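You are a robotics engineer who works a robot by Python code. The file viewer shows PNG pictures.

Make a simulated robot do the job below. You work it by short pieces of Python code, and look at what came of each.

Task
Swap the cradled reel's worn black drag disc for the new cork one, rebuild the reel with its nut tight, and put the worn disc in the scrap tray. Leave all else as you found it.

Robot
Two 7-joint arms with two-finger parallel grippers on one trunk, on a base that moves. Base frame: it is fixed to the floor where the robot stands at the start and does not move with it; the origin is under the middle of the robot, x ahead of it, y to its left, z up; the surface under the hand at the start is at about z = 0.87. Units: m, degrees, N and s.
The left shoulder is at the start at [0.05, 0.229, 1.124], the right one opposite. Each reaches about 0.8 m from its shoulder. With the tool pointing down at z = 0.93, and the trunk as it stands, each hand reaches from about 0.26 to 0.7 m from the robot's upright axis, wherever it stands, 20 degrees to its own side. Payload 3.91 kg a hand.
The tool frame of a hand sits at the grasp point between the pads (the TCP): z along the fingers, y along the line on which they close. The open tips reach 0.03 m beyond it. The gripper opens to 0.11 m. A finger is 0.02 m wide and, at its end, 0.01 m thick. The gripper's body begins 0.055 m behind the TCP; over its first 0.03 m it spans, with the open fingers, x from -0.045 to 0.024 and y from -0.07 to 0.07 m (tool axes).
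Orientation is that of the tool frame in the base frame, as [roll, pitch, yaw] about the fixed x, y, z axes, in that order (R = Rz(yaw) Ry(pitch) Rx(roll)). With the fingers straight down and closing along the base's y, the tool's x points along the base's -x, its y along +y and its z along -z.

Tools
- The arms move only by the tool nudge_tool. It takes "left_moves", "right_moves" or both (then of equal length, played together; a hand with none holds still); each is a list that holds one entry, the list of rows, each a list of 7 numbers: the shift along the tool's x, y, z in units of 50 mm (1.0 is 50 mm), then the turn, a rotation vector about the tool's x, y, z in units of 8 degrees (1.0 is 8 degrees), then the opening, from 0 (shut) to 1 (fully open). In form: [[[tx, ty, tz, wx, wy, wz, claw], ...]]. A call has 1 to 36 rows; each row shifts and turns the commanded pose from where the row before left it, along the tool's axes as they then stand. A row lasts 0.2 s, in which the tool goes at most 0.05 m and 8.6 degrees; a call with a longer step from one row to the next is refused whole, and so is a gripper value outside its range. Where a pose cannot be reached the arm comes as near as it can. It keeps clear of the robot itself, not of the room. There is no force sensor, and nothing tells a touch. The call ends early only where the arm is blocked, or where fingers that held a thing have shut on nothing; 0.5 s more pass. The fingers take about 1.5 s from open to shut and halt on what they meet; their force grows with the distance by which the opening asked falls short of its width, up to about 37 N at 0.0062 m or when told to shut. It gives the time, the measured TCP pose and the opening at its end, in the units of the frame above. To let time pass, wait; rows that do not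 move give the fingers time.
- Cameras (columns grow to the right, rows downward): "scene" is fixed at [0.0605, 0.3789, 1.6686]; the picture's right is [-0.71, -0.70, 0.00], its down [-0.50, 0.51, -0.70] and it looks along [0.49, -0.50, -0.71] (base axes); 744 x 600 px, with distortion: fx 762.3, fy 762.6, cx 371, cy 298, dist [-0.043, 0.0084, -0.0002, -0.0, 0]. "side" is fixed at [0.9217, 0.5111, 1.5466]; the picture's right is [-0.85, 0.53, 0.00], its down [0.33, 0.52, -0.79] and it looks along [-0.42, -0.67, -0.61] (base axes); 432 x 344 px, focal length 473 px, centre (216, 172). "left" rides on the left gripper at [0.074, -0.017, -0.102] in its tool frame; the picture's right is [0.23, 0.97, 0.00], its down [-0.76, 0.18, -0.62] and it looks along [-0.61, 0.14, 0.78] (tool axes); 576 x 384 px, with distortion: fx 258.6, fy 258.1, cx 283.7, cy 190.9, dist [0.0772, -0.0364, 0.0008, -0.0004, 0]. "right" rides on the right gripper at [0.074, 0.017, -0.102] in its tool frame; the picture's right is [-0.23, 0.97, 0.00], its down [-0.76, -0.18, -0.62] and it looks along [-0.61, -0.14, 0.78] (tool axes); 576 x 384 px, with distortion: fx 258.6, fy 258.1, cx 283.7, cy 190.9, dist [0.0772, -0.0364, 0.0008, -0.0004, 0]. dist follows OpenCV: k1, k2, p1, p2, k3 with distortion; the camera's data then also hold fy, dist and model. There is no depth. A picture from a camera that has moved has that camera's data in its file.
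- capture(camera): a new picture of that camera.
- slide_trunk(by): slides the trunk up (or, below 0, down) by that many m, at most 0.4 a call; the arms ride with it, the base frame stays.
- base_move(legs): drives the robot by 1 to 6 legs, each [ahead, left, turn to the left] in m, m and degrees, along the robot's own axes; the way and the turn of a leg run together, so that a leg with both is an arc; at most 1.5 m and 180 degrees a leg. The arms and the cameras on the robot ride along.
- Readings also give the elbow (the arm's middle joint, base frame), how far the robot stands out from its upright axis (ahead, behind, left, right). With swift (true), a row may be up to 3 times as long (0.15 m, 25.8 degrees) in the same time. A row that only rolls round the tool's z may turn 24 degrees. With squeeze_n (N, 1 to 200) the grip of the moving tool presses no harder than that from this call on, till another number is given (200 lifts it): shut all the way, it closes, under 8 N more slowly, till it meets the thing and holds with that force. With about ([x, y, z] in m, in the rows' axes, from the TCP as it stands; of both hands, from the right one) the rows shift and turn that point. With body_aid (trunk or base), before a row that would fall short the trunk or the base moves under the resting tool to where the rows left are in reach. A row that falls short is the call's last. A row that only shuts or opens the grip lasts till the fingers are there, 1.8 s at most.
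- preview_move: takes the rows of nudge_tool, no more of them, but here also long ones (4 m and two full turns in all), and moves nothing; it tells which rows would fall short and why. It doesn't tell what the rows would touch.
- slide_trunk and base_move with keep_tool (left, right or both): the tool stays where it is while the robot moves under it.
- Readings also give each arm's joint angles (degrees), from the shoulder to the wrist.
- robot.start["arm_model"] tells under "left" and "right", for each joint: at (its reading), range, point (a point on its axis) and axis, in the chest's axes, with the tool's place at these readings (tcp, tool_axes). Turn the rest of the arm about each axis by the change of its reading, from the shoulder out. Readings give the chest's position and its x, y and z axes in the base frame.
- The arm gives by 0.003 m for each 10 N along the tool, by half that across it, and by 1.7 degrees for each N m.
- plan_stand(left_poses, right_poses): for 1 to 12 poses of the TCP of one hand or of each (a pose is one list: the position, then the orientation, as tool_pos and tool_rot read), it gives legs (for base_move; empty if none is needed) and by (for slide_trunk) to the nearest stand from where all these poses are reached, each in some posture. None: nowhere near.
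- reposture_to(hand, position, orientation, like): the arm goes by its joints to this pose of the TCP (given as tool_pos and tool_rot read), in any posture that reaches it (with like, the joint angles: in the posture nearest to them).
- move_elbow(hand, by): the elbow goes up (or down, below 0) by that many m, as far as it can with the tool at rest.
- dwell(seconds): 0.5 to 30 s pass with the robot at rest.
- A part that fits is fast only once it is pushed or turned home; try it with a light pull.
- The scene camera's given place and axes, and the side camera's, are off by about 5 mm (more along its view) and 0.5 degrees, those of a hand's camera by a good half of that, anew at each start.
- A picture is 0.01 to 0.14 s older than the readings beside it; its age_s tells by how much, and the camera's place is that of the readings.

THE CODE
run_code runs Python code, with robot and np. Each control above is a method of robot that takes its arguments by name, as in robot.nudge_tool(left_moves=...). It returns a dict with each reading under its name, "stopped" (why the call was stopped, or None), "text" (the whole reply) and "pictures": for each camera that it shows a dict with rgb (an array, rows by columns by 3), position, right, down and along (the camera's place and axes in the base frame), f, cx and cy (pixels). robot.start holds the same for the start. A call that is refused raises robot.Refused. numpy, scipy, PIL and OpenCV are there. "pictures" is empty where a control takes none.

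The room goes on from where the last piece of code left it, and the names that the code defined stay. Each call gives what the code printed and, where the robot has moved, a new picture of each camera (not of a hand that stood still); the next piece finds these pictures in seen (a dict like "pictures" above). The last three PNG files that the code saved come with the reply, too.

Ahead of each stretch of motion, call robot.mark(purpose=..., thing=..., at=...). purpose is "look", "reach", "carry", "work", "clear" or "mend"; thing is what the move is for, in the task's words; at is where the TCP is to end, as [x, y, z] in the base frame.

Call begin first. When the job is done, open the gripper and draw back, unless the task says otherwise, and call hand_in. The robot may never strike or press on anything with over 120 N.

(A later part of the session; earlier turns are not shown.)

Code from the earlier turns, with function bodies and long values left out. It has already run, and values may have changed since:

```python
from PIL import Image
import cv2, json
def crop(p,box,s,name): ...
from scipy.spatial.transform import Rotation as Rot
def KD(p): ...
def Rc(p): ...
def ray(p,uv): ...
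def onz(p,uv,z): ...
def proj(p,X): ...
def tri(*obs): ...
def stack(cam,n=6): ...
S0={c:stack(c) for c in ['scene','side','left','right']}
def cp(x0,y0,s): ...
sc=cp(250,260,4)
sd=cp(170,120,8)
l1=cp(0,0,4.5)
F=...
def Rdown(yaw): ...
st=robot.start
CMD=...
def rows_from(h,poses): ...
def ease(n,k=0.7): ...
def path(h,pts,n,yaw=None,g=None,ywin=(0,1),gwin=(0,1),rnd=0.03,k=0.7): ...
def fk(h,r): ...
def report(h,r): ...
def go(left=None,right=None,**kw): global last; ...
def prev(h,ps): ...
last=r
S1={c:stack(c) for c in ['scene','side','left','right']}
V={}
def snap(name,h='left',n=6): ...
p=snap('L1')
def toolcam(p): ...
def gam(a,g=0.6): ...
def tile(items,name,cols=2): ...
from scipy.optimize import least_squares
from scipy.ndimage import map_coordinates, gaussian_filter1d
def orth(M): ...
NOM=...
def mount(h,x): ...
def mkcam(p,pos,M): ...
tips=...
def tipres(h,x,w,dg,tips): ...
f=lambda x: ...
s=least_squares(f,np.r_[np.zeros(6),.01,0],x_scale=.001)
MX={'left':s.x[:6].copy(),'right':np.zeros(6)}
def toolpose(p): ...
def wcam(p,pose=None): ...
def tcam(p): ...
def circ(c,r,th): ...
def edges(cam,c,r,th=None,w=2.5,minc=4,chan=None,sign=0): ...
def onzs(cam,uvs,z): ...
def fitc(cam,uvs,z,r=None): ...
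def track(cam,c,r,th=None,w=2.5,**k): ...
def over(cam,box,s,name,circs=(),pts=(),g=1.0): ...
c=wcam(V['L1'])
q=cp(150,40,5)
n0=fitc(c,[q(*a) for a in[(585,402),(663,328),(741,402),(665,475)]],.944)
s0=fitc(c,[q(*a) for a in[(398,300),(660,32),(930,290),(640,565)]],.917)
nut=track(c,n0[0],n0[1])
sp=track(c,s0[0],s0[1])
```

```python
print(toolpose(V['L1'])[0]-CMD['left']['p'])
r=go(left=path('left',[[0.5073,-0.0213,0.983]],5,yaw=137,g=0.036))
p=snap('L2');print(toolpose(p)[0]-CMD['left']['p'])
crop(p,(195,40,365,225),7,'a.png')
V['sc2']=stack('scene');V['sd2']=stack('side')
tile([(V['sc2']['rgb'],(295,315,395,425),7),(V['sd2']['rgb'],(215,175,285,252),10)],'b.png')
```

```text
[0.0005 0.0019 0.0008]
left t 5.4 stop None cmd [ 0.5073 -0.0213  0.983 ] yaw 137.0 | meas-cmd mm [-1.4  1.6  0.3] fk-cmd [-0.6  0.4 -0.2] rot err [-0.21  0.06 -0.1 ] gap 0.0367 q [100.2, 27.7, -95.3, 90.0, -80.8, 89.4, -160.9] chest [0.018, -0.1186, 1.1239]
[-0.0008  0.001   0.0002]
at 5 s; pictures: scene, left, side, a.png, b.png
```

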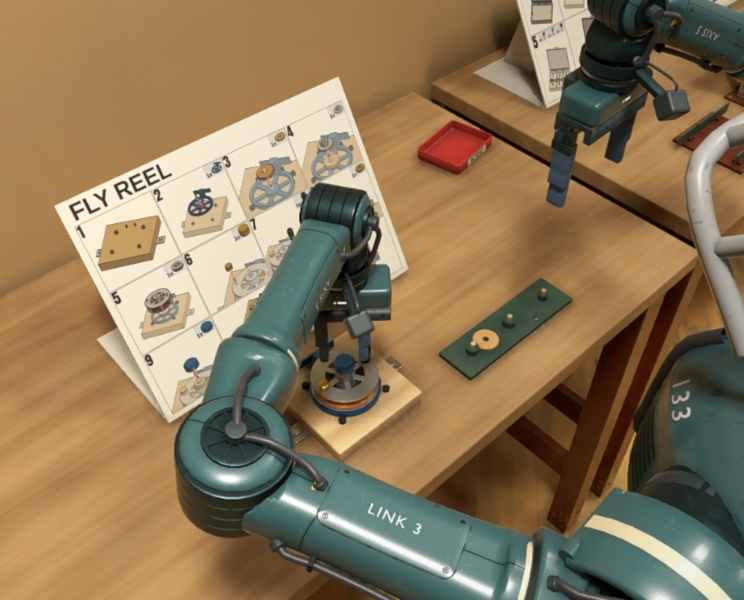

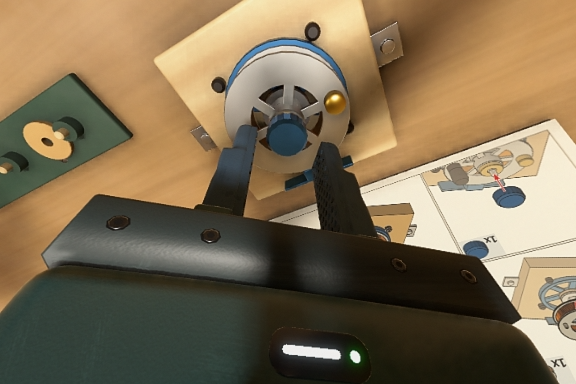

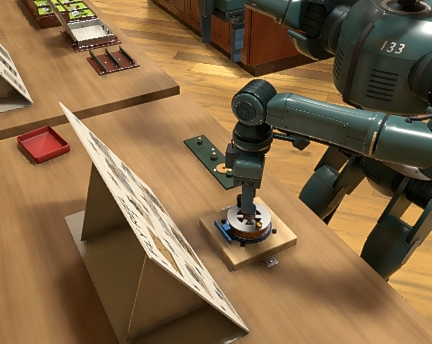

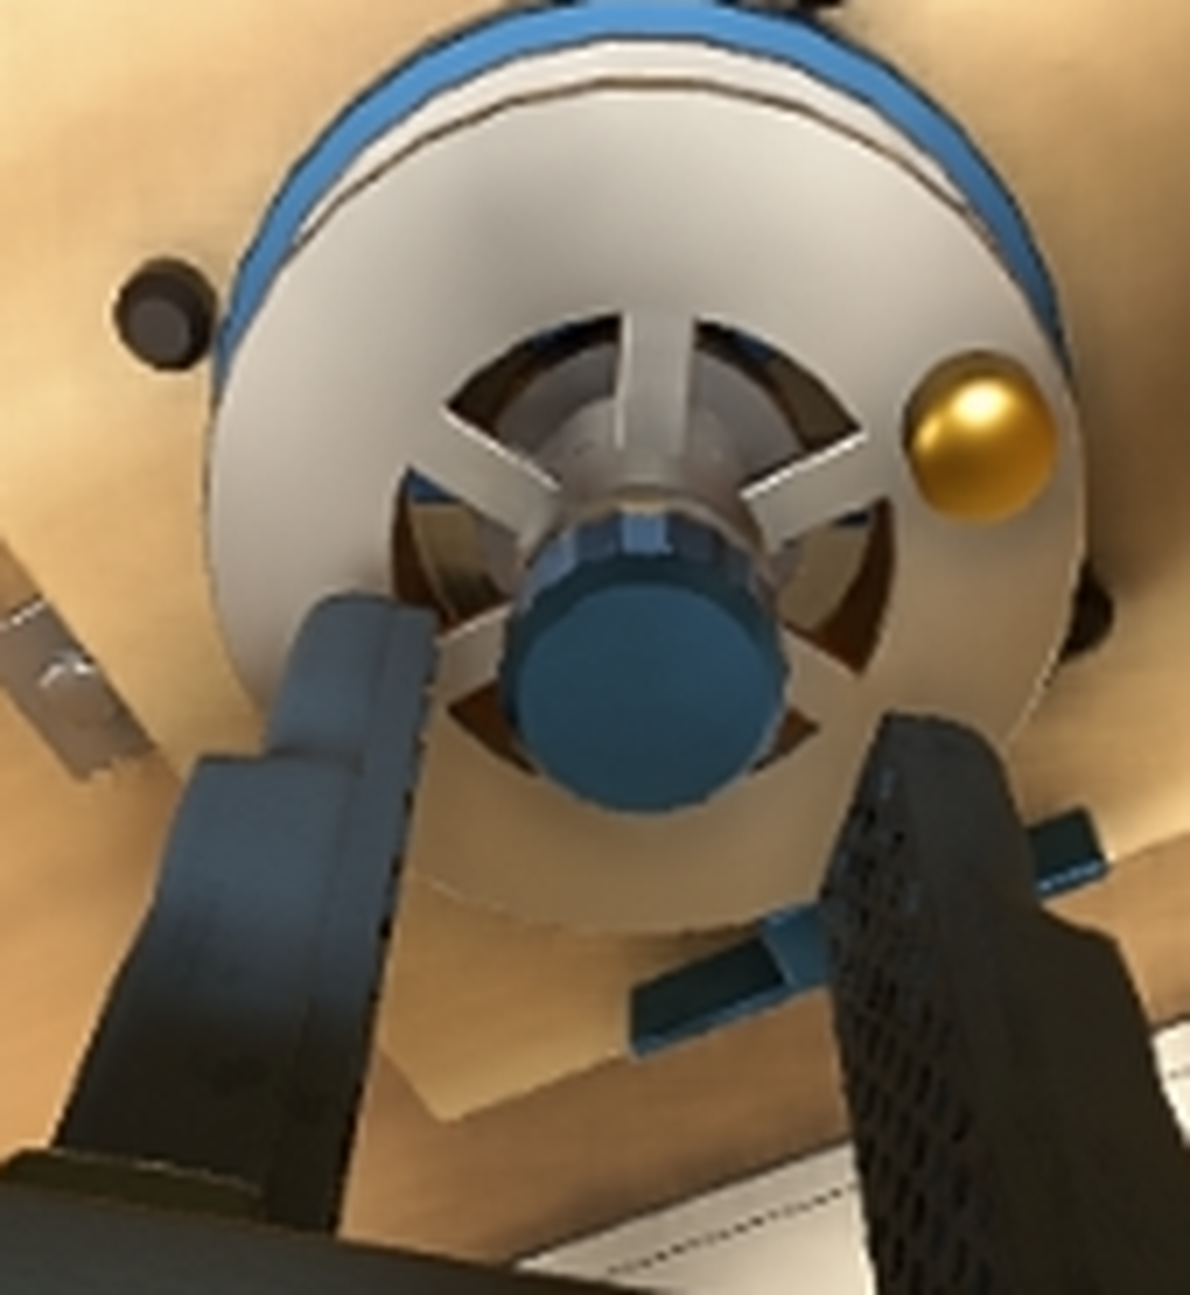

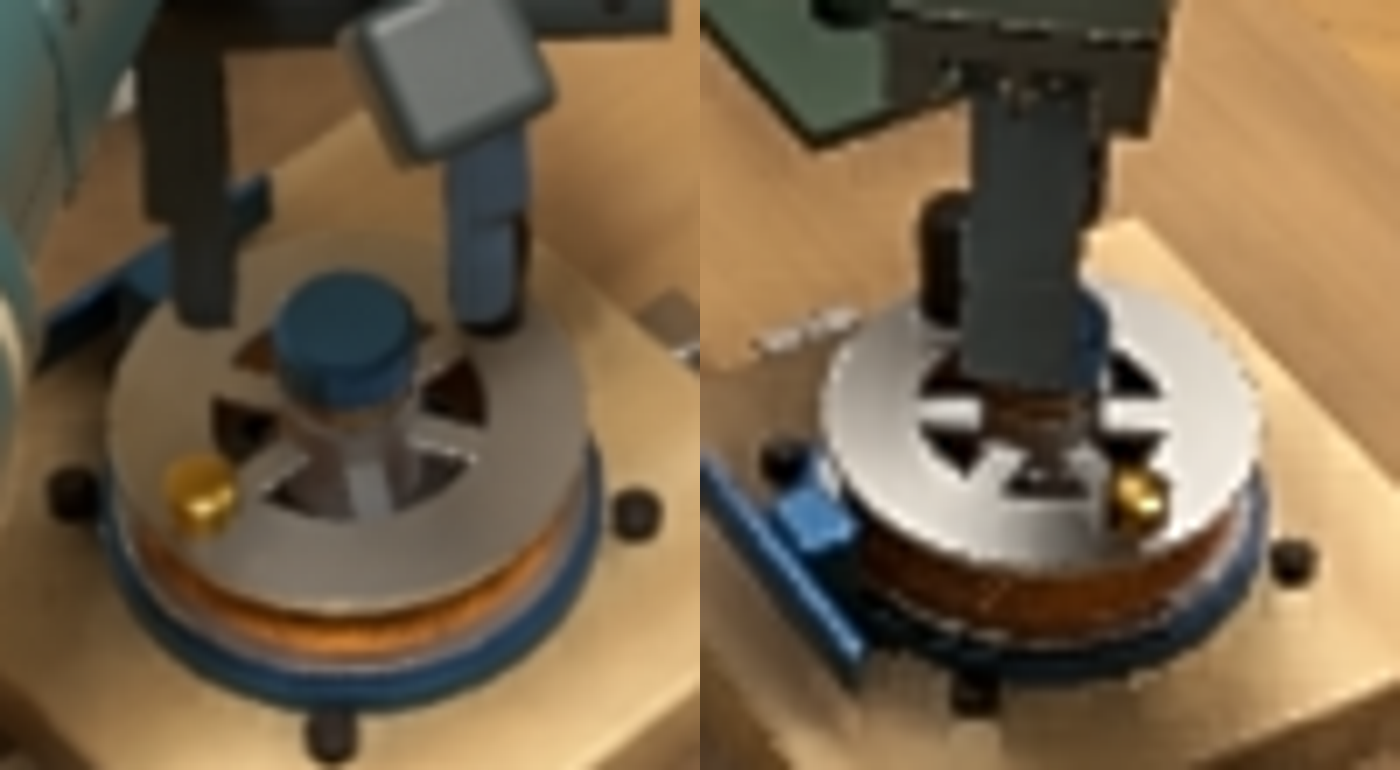

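```python
for h,k in(('left','Ls'),('right','Rs')):
    V[k]=dict(S0[h],h=h,r={a:b for a,b in st.items() if a!='pictures'})
crop(V['L0'],(145,0,295,150),8,'a.png')
crop(V['L1'],(170,0,395,180),6,'b.png')
crop(V['L2'],(0,0,410,215),3.5,'c.png')
```

```text
at 5 s; pictures: a.png, b.png, c.png
```

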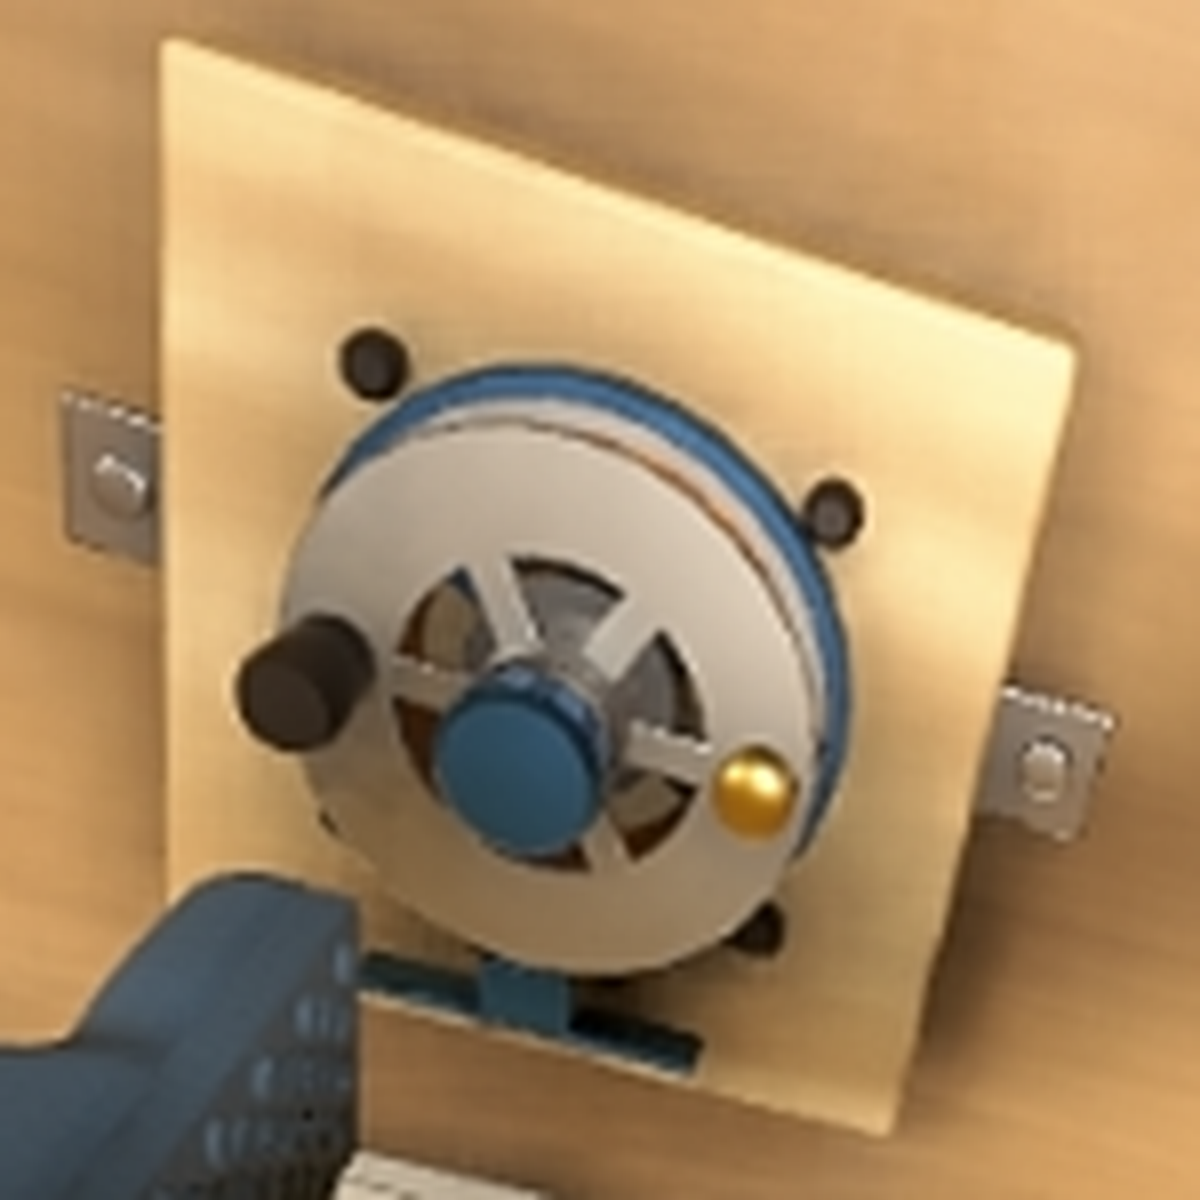

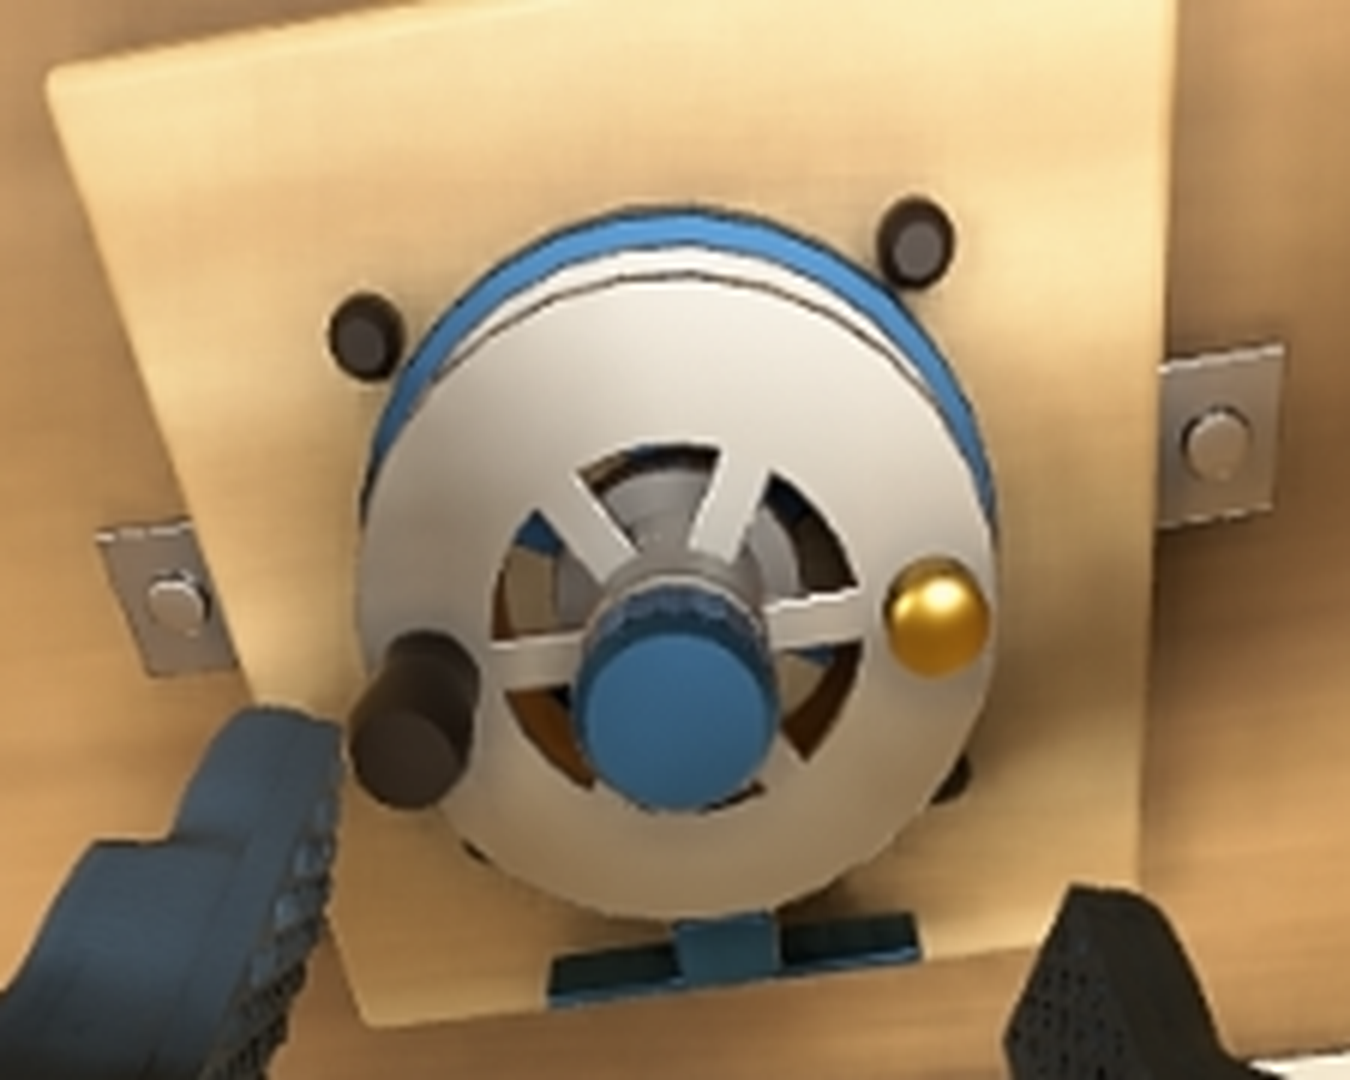

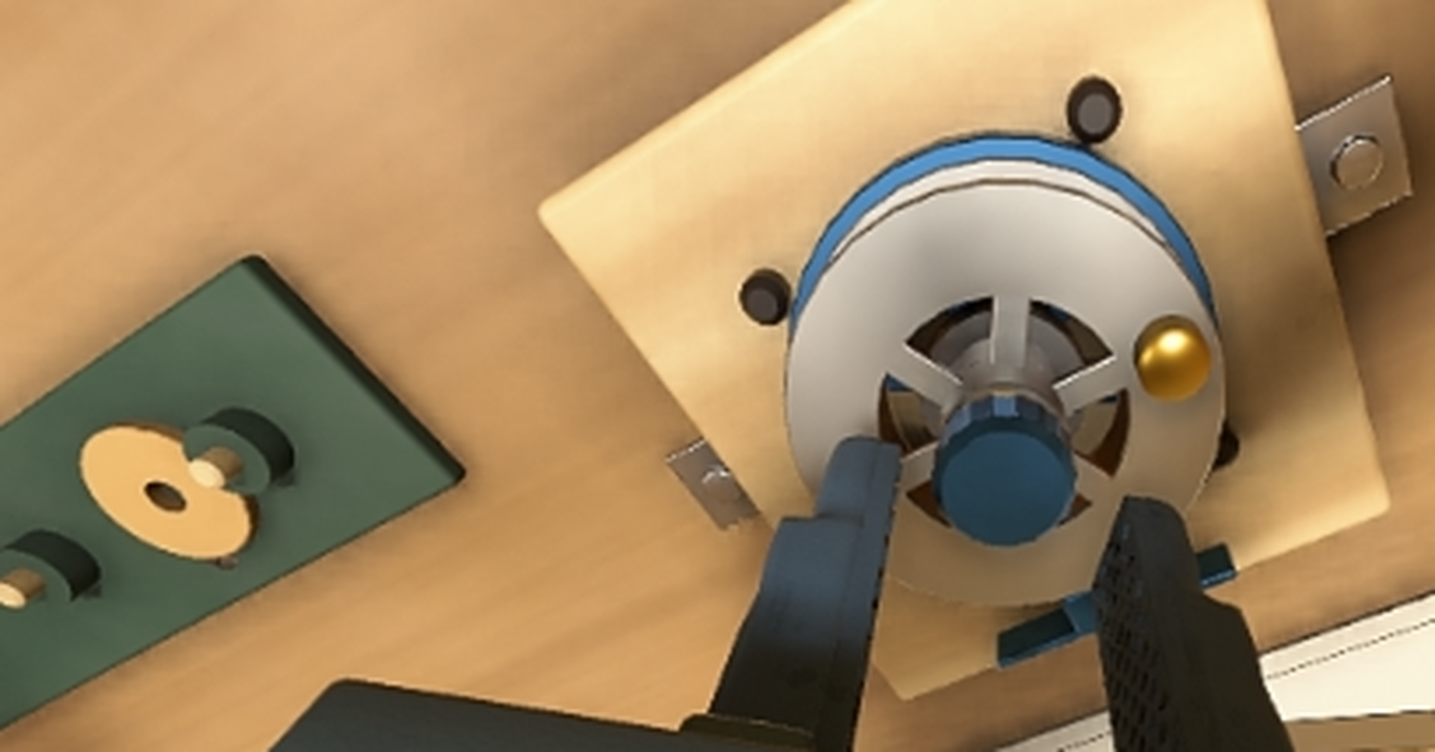

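```python
a0=cp(145,0,8);a1=cp(170,0,6);a2=cp(0,0,3.5);b2=cp(195,40,7);als=cp(55,20,10);asc=cp(290,325,11);m1=cp(0,0,9)
OB={}
for k,o in F.items():
    if k in('brass','nut','handle') or k[0]=='m': continue
    OB[k]={{'left':'Ls','right':'Rs'}.get(c,c):uv for c,uv in o.items()}
def add(k,**o): OB.setdefault(k,{}).update(o)
add('c--',L0=a0(164,38),L1=a1(46,76),L2=a2(537,210))
add('c-+',L0=a0(1076,350))
add('c++',L0=a0(888,1137),L2=a2(1389,508))
add('c+-',L1=a1(368,1026),L2=b2(445,1120),Ls=als(246,910))
add('pin--',L0=a0(371,367),L1=a1(366,344),L2=b2(162,323),Ls=als(347,160),scene=asc(1056,690))
add('pin-+',L0=a0(831,519),L1=a1(916,251),L2=a2(1094,115),Ls=als(984,360),scene=asc(576,1042),side=sd(834,884))
add('pin++',Ls=als(1001,893),scene=asc(166,655))
add('scr+',L0=a0(1042,770),L1=a1(1216,446),L2=a2(1357,163),Ls=l1(870,401),scene=sc(186,687))
add('scr-',L0=a0(119,486),L1=a1(175,606))
add('nut',L0=a0(513,776),L1=a1(676,721),L2=b2(645,694),Ls=als(486,668),scene=asc(597,400),side=sd(637,688))
add('handle',L0=a0(283,703),L1=a1(402,755),Ls=als(163,588),scene=asc(825,240),side=sd(563,608))
add('w1',L0=a0(508,556),L1=a1(576,470),L2=b2(443,407),Ls=als(502,392))
add('w2',L0=a0(627,592),L1=a1(722,447),L2=b2(621,312),Ls=als(668,447))
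add('w3',L0=a0(660,630),L1=a1(771,469),L2=b2(695,316),Ls=als(722,495))
add('w4',L0=a0(469,564),L1=a1(538,508),L2=b2(409,466),Ls=als(449,410),scene=asc(785,440))
add('w5',L0=a0(698,783),L1=a1(862,641),L2=b2(889,496))
add('w6',L0=a0(636,864),L1=a1(806,761),L2=b2(862,677),Ls=als(757,800),scene=asc(390,520))
add('p1',L1=m1(454,449),L2=a2(207,473),R0=(380.3,68.3))
add('p2',L2=a2(9,594),R0=(320.5,80.5))
add('p3',R0=(267.5,91))
add('cork',L1=m1(277,470),L2=a2(165,496),R0=(356.3,69.8))
tips+=[(.0367,-1,1,b2(438,611)),(.0367,1,1,b2(884,712)),(.0367,1,-1,b2(819,893))]
FIX={'scene':np.zeros(6),'side':np.zeros(6)}
def fcam(c,x=None,p=None):
    x=FIX[c] if x is None else x
    return mkcam(S0[c] if p is None else p,S0[c]['position']+x[:3],Rot.from_rotvec(x[3:]).as_matrix()@Rc(S0[c]))
def BA(verbose=True):
    views=sorted({v for o in OB.values() for v in o}-set(FIX)); names=list(OB)
    base={v:toolpose(V[v]) for v in views}
    X0=[tri(*[((fcam(v) if v in FIX else wcam(V[v])),uv) for v,uv in OB[k].items()])[0] for k in names]
    n0=12+12+2+3; nv=len(views)
    def unpack(x):
        cams={'scene':fcam('scene',x[12:18]),'side':fcam('side',x[18:24])};poses={}
        for i,v in enumerate(views):
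            d=x[n0+6*i:n0+6*i+6];h=V[v]['h'];t=base[v][0]+d[:3];R=Rot.from_rotvec(d[3:]).as_matrix()@base[v][1]
            if v in('Ls','Rs'):
                Q=Rot.from_rotvec([0,0,x[28]]).as_matrix();t=Q@t+[x[26],x[27],0];R=Q@R
            m=mount(h,x[:6] if h=='left' else x[6:12]);cams[v]=mkcam(V[v],t+R@m[0],R@m[1]);poses[v]=(t,R)
        return cams,poses,x[n0+6*nv:].reshape(-1,3)
    def f(x):
        cams,poses,X=unpack(x);res=[]
        for v,c in cams.items():
            ii=[i for i,k in enumerate(names) if v in OB[k]]
            sg=np.array([.6 if names[i][0]=='c' and len(names[i])==3 else .3 for i in ii])[:,None]
            res.append(((proj(c,X[ii])-np.array([OB[names[i]][v] for i in ii]))/sg).ravel())
        res.append(tipres('left',x[:6],x[24],x[25],tips)/.3)
        if tipsR: res.append(tipres('right',x[6:12],x[24],x[25],tipsR)/.5)
        res+=[x[:12]/np.tile([.003]*3+[.005]*3,2),x[12:24]/np.tile([.006]*3+[.009]*3,2),[(x[24]-.01)/.001,x[25]/.0005],x[26:29]/.002,x[n0:n0+6*nv]/np.tile([.0005]*3+[.0012]*3,nv)]
        return np.concatenate(res)
    x0=np.r_[MX['left'],MX['right'],FIX['scene'],FIX['side'],.01,0,0,0,0,np.zeros(6*nv),np.ravel(X0)]
    s=least_squares(f,x0,x_scale=.001,loss='soft_l1',f_scale=2);x=s.x
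    sg=np.sqrt(np.diag(np.linalg.inv(s.jac.T@s.jac)))
    MX['left'],MX['right'],FIX['scene'],FIX['side']=x[:6],x[6:12],x[12:18],x[18:24]
    cams,poses,X=unpack(x)
    if verbose:
        print('rms',np.sqrt(np.mean(s.fun**2)),'max',np.abs(s.fun).max());print((x[:24]*1e3).reshape(4,6).round(1),(x[24:29]*1e3).round(2),(sg[:12]*1e3).round(1))
        for i,v in enumerate(views): print(v,(x[n0+6*i:n0+6*i+6]*1e3).round(1),poses[v][0])
        for i,k in enumerate(names): print(k,X[i],(sg[n0+6*nv+3*i:][:3]*1e3).round(1))
    return cams,poses,dict(zip(names,X))
tipsR=[]
CAMS,POSES,W=BA()
print('handle r',np.linalg.norm((W['handle']-W['nut'])[:2]))
def fingerpts(pose,g):
    t,R=pose;o=[]
    for sy in(-1,1):
        for sx in(-1,1):
            for th in(0,.01): o.append(t+R@np.array([sx*.01,sy*(g/2+th),.03]))
    return np.array(o)
fp=fingerpts(POSES['L2'],.0367)
c=fcam('scene',p=V['sc2']);over(c,(305,320,385,400),12,'a.png',pts=[proj(c,fp)],g=.7)
c=fcam('side',p=V['sd2']);over(c,(225,185,280,240),16,'b.png',pts=[proj(c,fp)],g=.7)
```

```text
rms 2.3716490722056425 max 36.768494983483606
[[-0.7 -1.4 -4.6  1.   6.   1.3]
 [-2.5 -0.6 -1.7  1.6 -3.8  3.8]
 [-2.9  0.5  0.6  9.5 -1.  -1.2]
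 [-4.1  2.9  1.8  2.7  2.8 -1.1]] [ 9.58  0.43  0.37 -0.4   0.7 ] [0.5 0.4 0.5 2.  2.6 1.5 1.8 1.9 1.6 3.7 4.5 2.9]
L0 [ 0.1  0.2  0.   0.3 -0.3  0.3] [0.4534 0.0635 1.1629]
L1 [-0.4  0.3 -0.4  0.3  0.5  0.1] [ 0.5051 -0.0168  1.0204]
L2 [ 0.6 -0.6  0.5 -0.5 -0.1  0. ] [ 0.5071 -0.0209  0.9836]
Ls [-0.3 -0.  -0.1  0.1  0.3 -0.5] [0.4347 0.1822 1.1621]
R0 [-0.2  0.  -0.2  0.   0.3 -0.5] [ 0.3896 -0.3071  1.1576]
Rs [ 0.3 -0.   0.2 -0.1 -0.5  0.3] [ 0.3724 -0.1877  1.1581]
c++ [0.5819 0.0452 0.89  ] [1.1 0.6 1.5]
c+- [ 0.5748 -0.0922  0.8891] [1.1 0.9 1.6]
c-- [ 0.4325 -0.0841  0.8897] [0.6 0.7 1.5]
c-+ [0.4399 0.0531 0.8897] [0.7 0.6 1.8]
p1 [ 0.4356 -0.1903  0.8934] [0.6 1.  1.4]
p2 [ 0.4314 -0.2665  0.8919] [0.7 1.4 1.4]
p3 [ 0.4271 -0.3404  0.8925] [0.9 1.7 1.8]
cork [ 0.4339 -0.2177  0.8811] [0.7 1.1 1.4]
pin-- [ 0.467  -0.0541  0.8951] [0.6 0.6 1.5]
pin-+ [0.4712 0.0188 0.8958] [0.6 0.4 1.3]
pin++ [0.5389 0.0183 0.9037] [2.8 2.2 4.9]
scr+ [0.5094 0.062  0.8748] [0.7 0.5 1.4]
scr- [ 0.5008 -0.1019  0.8721] [ 3.7  5.  13.1]
nut [ 0.5047 -0.0193  0.9468] [0.7 0.4 1.2]
handle [ 0.5028 -0.0533  0.9463] [0.7 0.5 1.3]
w1 [ 0.4819 -0.0274  0.9198] [0.6 0.5 1.6]
w2 [ 0.4828 -0.0089  0.9205] [0.6 0.5 1.5]
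w3 [ 0.4865 -0.0034  0.9207] [0.6 0.4 1.5]
w4 [ 0.4843 -0.0324  0.9231] [0.7 0.6 1.8]
w5 [0.5095 0.0048 0.9216] [1.2 0.4 2.8]
w6 [ 0.5261 -0.0053  0.9191] [0.8 0.5 1.4]
handle r 0.03408924417594944
at 5 s; pictures: a.png, b.png
```

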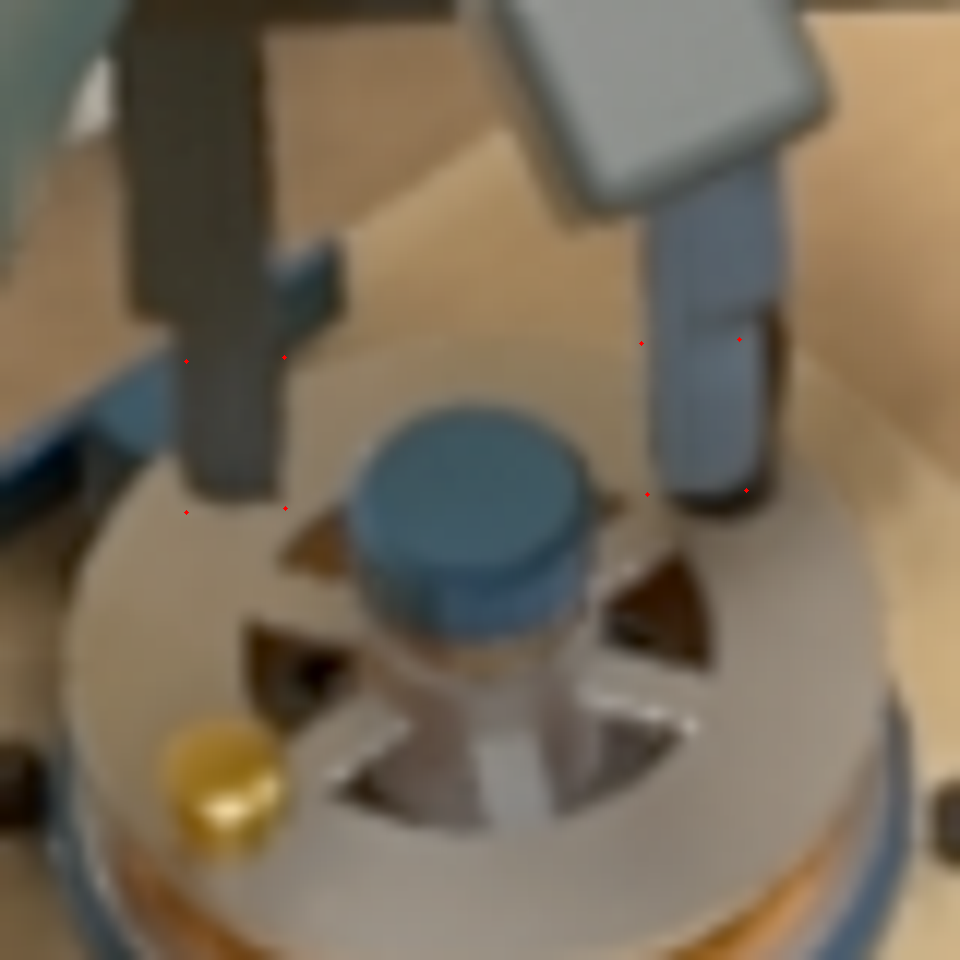

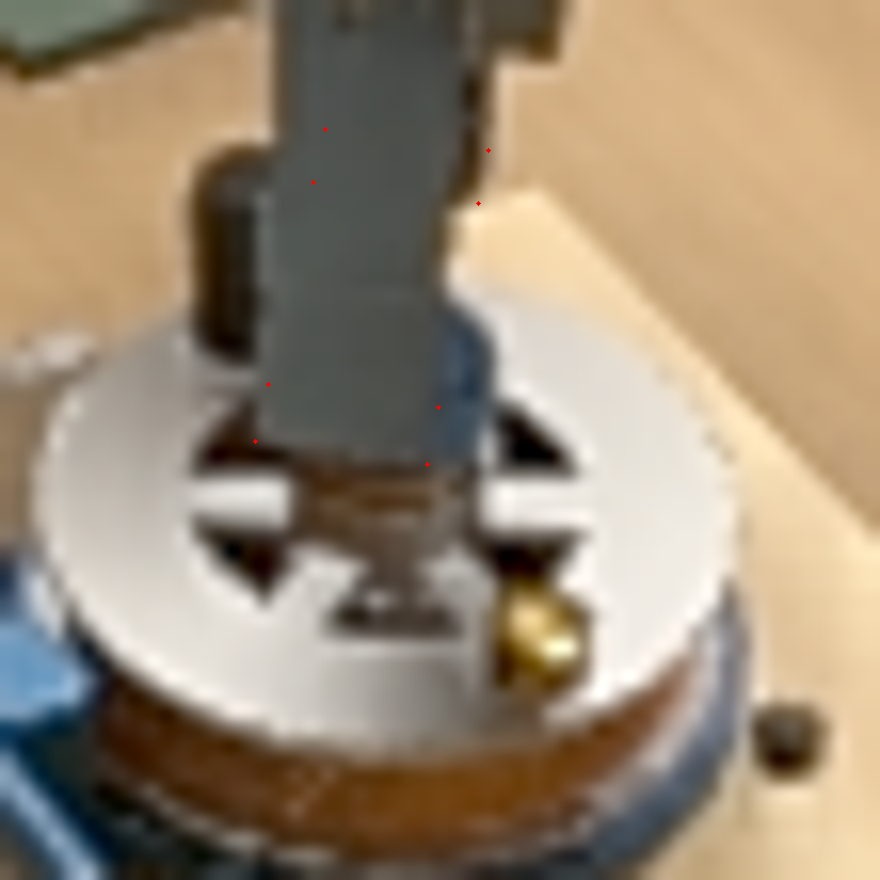

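```python
for k,o in OB.items():
    for v,uv in o.items():
        e=proj(CAMS[v],W[k])[0]-uv
        if np.abs(e).max()>.8: print(k,v,e)
del OB['w4']['scene'],OB['w6']['scene']
CAMS,POSES,W=BA()
# finger's lateral place in the side picture against the nut's
c=fcam('side',p=V['sd2']);t,R=POSES['L2']
im=V['sd2']['rgb'].astype(float).mean(2)
for z in(0.024,0.02,0.0,-0.01,-0.02):
    e=proj(c,[t+R@np.array([sx*.01,.0184+(.01 if sx<0 else .01),z]) for sx in(-1,1)])
    o=[]
    for a in e:
        s=np.arange(-2.5,2.51,.05);pr=map_coordinates(im,[np.full_like(s,a[1]),a[0]+s],order=1);g=np.abs(gaussian_filter1d(pr,10,order=1,mode='nearest'));o.append(round(s[g.argmax()],2))
    print(z,e.ravel(),o)
ax=W['nut']
c=CAMS['scene'];cs=[(ax,.0115),(ax-[0,0,.0015],.0125),(ax-[0,0,.012],.0125),(ax-[0,0,.017],.012),(ax-[0,0,.027],.0425)]
over(c,(320,340,370,390),20,'a.png',cs,g=.7)
over(CAMS['side'],(232,195,268,231),28,'b.png',cs,g=.7)
over(CAMS['Ls'],(85,60,135,105),22,'c.png',cs,g=.7)
```

```text
c-+ scene [-0.0803  1.753 ]
c-+ Ls [-0.9154  0.4514]
w4 scene [ 2.4705 11.0305]
rms 0.760590800108126 max 4.850102636868314
[[-0.6 -1.5 -4.6  0.5  5.5  1. ]
 [-2.6 -0.5 -1.6  1.7 -3.9  3.5]
 [-1.   0.5  1.2  9.5  0.9 -1.4]
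 [-3.4  3.1  1.5  2.6  3.3 -1.3]] [ 9.58  0.44  0.34 -0.32  0.58] [0.5 0.4 0.5 2.  2.6 1.5 1.8 1.9 1.6 3.7 4.5 2.9]
L0 [ 0.1  0.2  0.1  0.2 -0.3  0.3] [0.4534 0.0635 1.1629]
L1 [-0.4  0.3 -0.4  0.5  0.5  0.2] [ 0.5051 -0.0168  1.0204]
L2 [ 0.7 -0.6  0.5 -0.5 -0.1  0.1] [ 0.5072 -0.0209  0.9836]
Ls [-0.3  0.  -0.2  0.1  0.3 -0.6] [0.4347 0.1822 1.162 ]
R0 [-0.2  0.  -0.2  0.1  0.3 -0.5] [ 0.3896 -0.307   1.1576]
Rs [ 0.3 -0.   0.2 -0.2 -0.5  0.3] [ 0.3723 -0.1876  1.1581]
c++ [0.5821 0.0453 0.8898] [1.1 0.6 1.5]
c+- [ 0.575  -0.0922  0.889 ] [1.1 0.9 1.6]
c-- [ 0.4326 -0.084   0.8897] [0.6 0.7 1.5]
c-+ [0.4401 0.0532 0.8896] [0.7 0.6 1.8]
p1 [ 0.4357 -0.1902  0.8934] [0.6 1.  1.4]
p2 [ 0.4316 -0.2664  0.8919] [0.7 1.4 1.4]
p3 [ 0.4273 -0.3404  0.8926] [0.9 1.7 1.8]
cork [ 0.4341 -0.2177  0.8811] [0.7 1.1 1.4]
pin-- [ 0.4671 -0.0541  0.8948] [0.6 0.6 1.5]
pin-+ [0.4713 0.0189 0.8956] [0.6 0.4 1.3]
pin++ [0.5387 0.0187 0.9042] [2.9 2.2 5.1]
scr+ [0.5095 0.0621 0.8747] [0.7 0.5 1.4]
scr- [ 0.5008 -0.1018  0.8724] [ 3.8  5.  13.2]
nut [ 0.5049 -0.0193  0.9466] [0.7 0.4 1.2]
handle [ 0.503  -0.0534  0.9461] [0.7 0.5 1.3]
w1 [ 0.4821 -0.0275  0.9192] [0.6 0.5 1.6]
w2 [ 0.483 -0.009  0.92 ] [0.6 0.5 1.5]
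w3 [ 0.4867 -0.0034  0.9203] [0.6 0.4 1.5]
w4 [ 0.485  -0.0331  0.9204] [0.7 0.5 1.6]
w5 [0.5097 0.0049 0.9212] [1.2 0.4 2.8]
w6 [ 0.5263 -0.0052  0.919 ] [0.8 0.5 1.5]
0.024 [240.6516 209.6207 251.4241 211.0584] [np.float64(-1.75), np.float64(1.95)]
0.02 [240.7337 208.0133 251.5371 209.4497] [np.float64(-0.2), np.float64(-0.3)]
0.0 [241.1511 199.8376 252.1119 201.2669] [np.float64(-0.7), np.float64(0.35)]
-0.01 [241.3644 195.6609 252.4055 197.0862] [np.float64(0.05), np.float64(1.6)]
-0.02 [241.5807 191.4232 252.7035 192.8444] [np.float64(-0.1), np.float64(2.0)]
at 5 s; pictures: a.png, b.png, c.png
```

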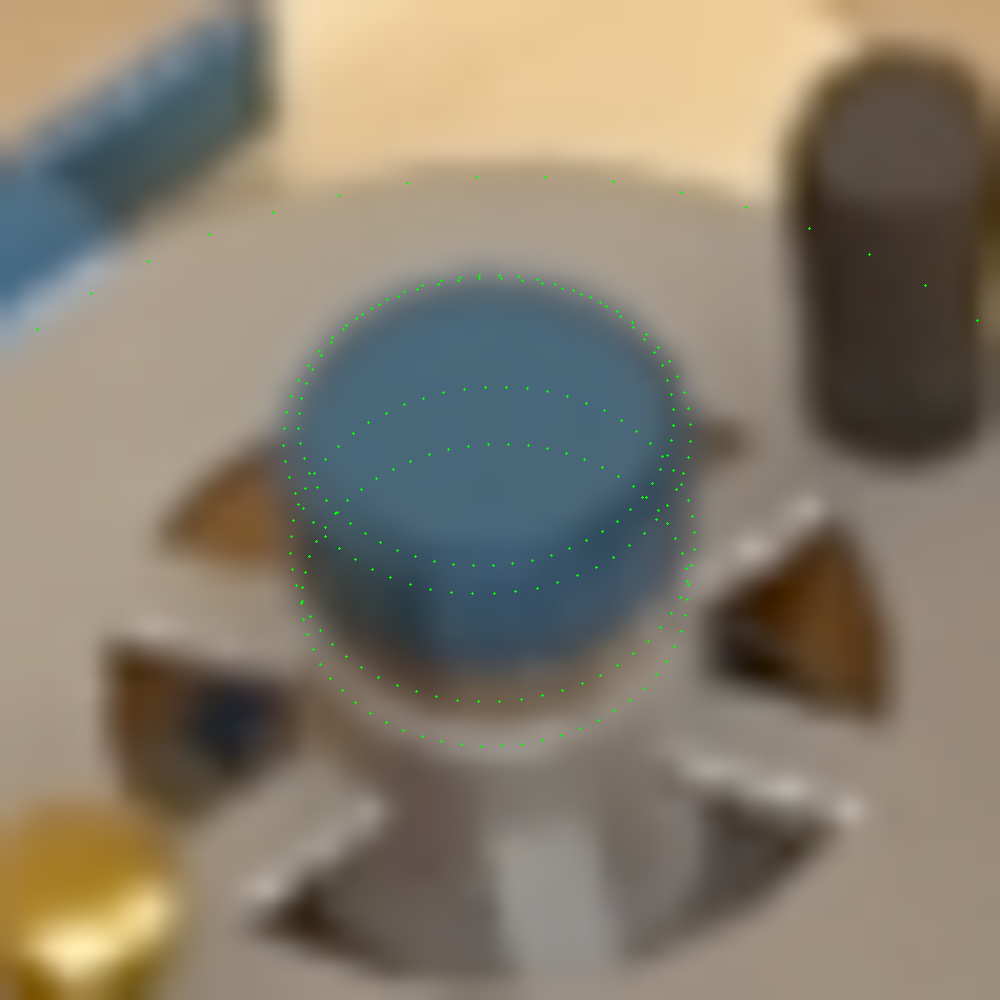

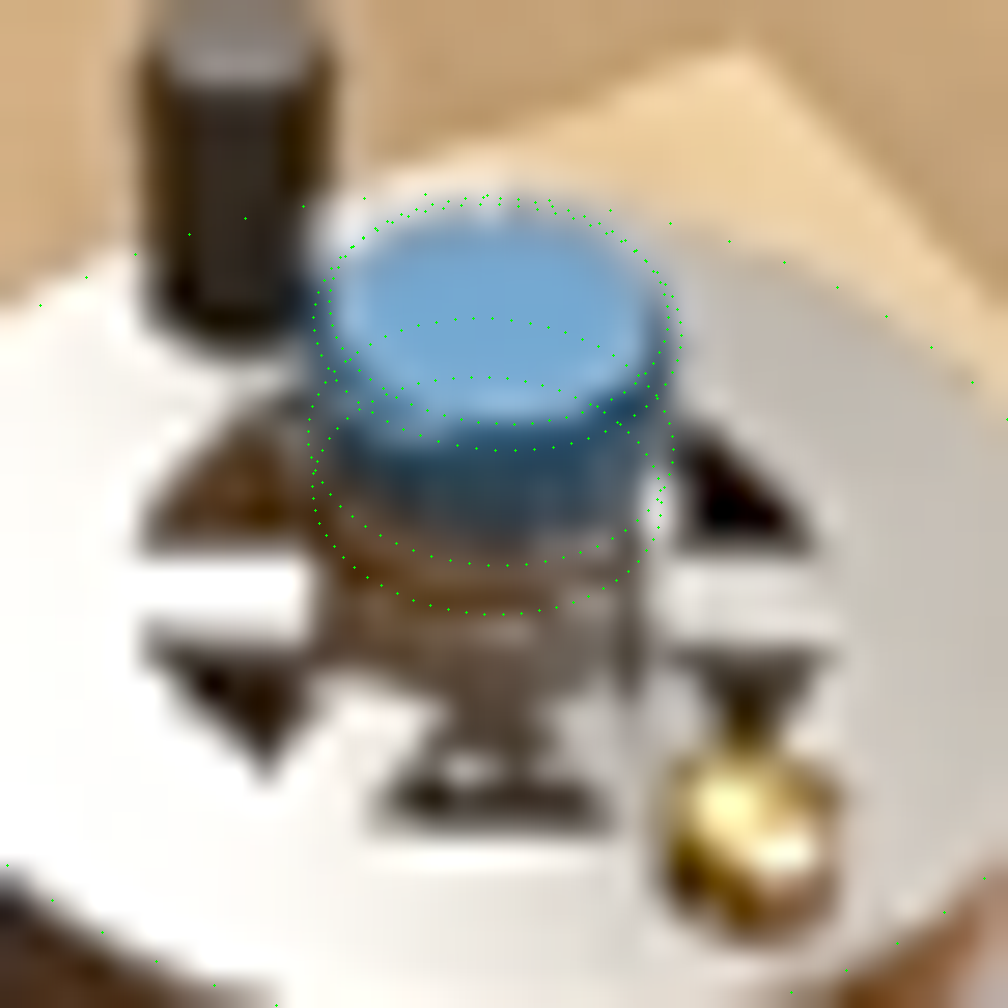

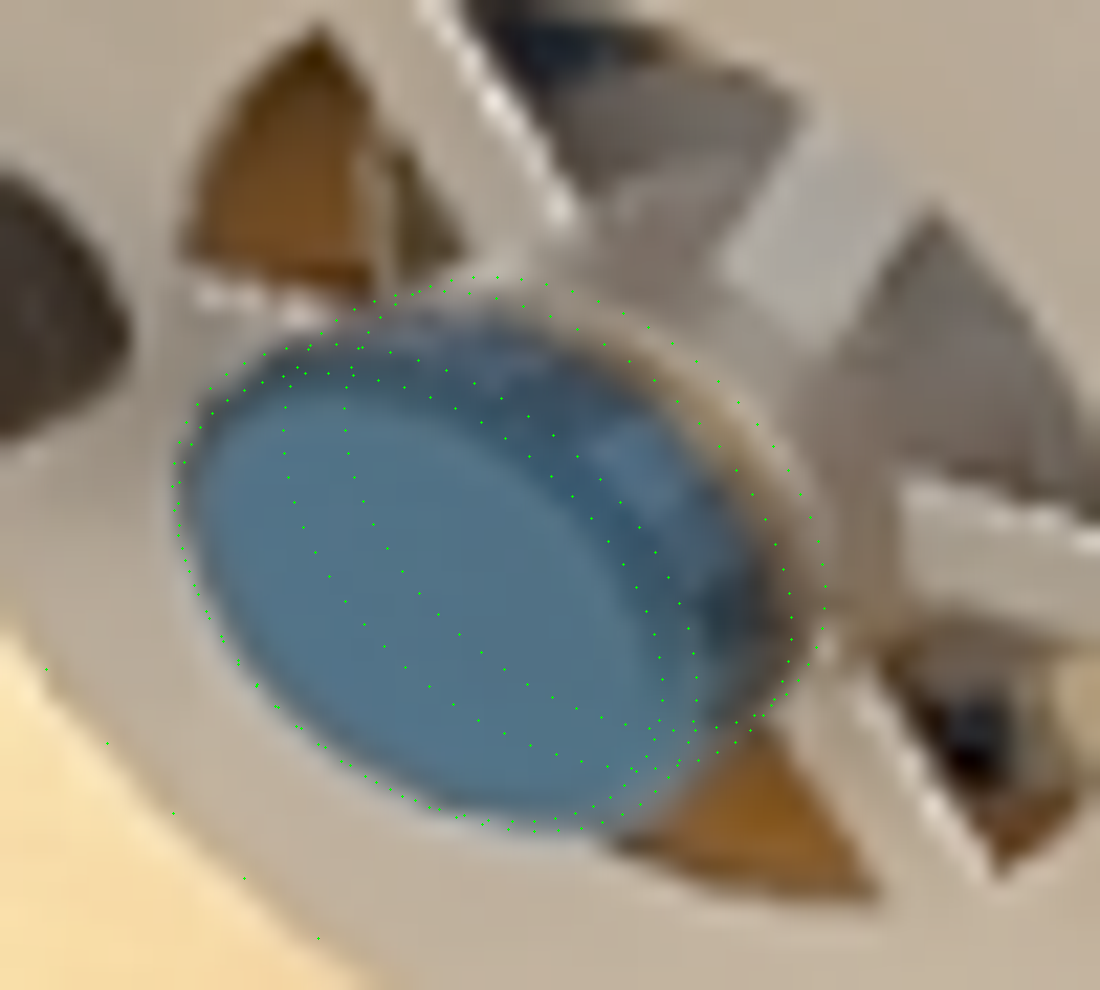

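```python
robot.mark(purpose='reach',thing='reel nut',at=[0.505,-0.0196,0.968])
r=go(left=path('left',[[0.5051,-0.0197,0.968]],4,g=0.030))
p=snap('L3');print(toolpose(p)[0]-CMD['left']['p'])
crop(p,(195,40,365,225),7,'a.png')
crop(p,(0,0,410,215),3.5,'c.png')
V['sc3']=stack('scene');V['sd3']=stack('side')
tile([(gam(V['sc3']['rgb'],.7),(315,335,375,395),12),(gam(V['sd3']['rgb'],.7),(230,190,270,230),18)],'b.png')
```

```text
left t 6.5 stop None cmd [ 0.5051 -0.0197  0.968 ] yaw 137.0 | meas-cmd mm [-0.2  0.5 -0.5] fk-cmd [-0.9  0.8 -0.5] rot err [-0.21  0.06 -0.1 ] gap 0.0315 q [98.8, 28.4, -96.0, 91.3, -82.2, 87.9, -160.4] chest [0.018, -0.1187, 1.1239]
[ 0.      0.0007 -0.0004]
at 7 s; pictures: scene, left, side, a.png, c.png, b.png
```

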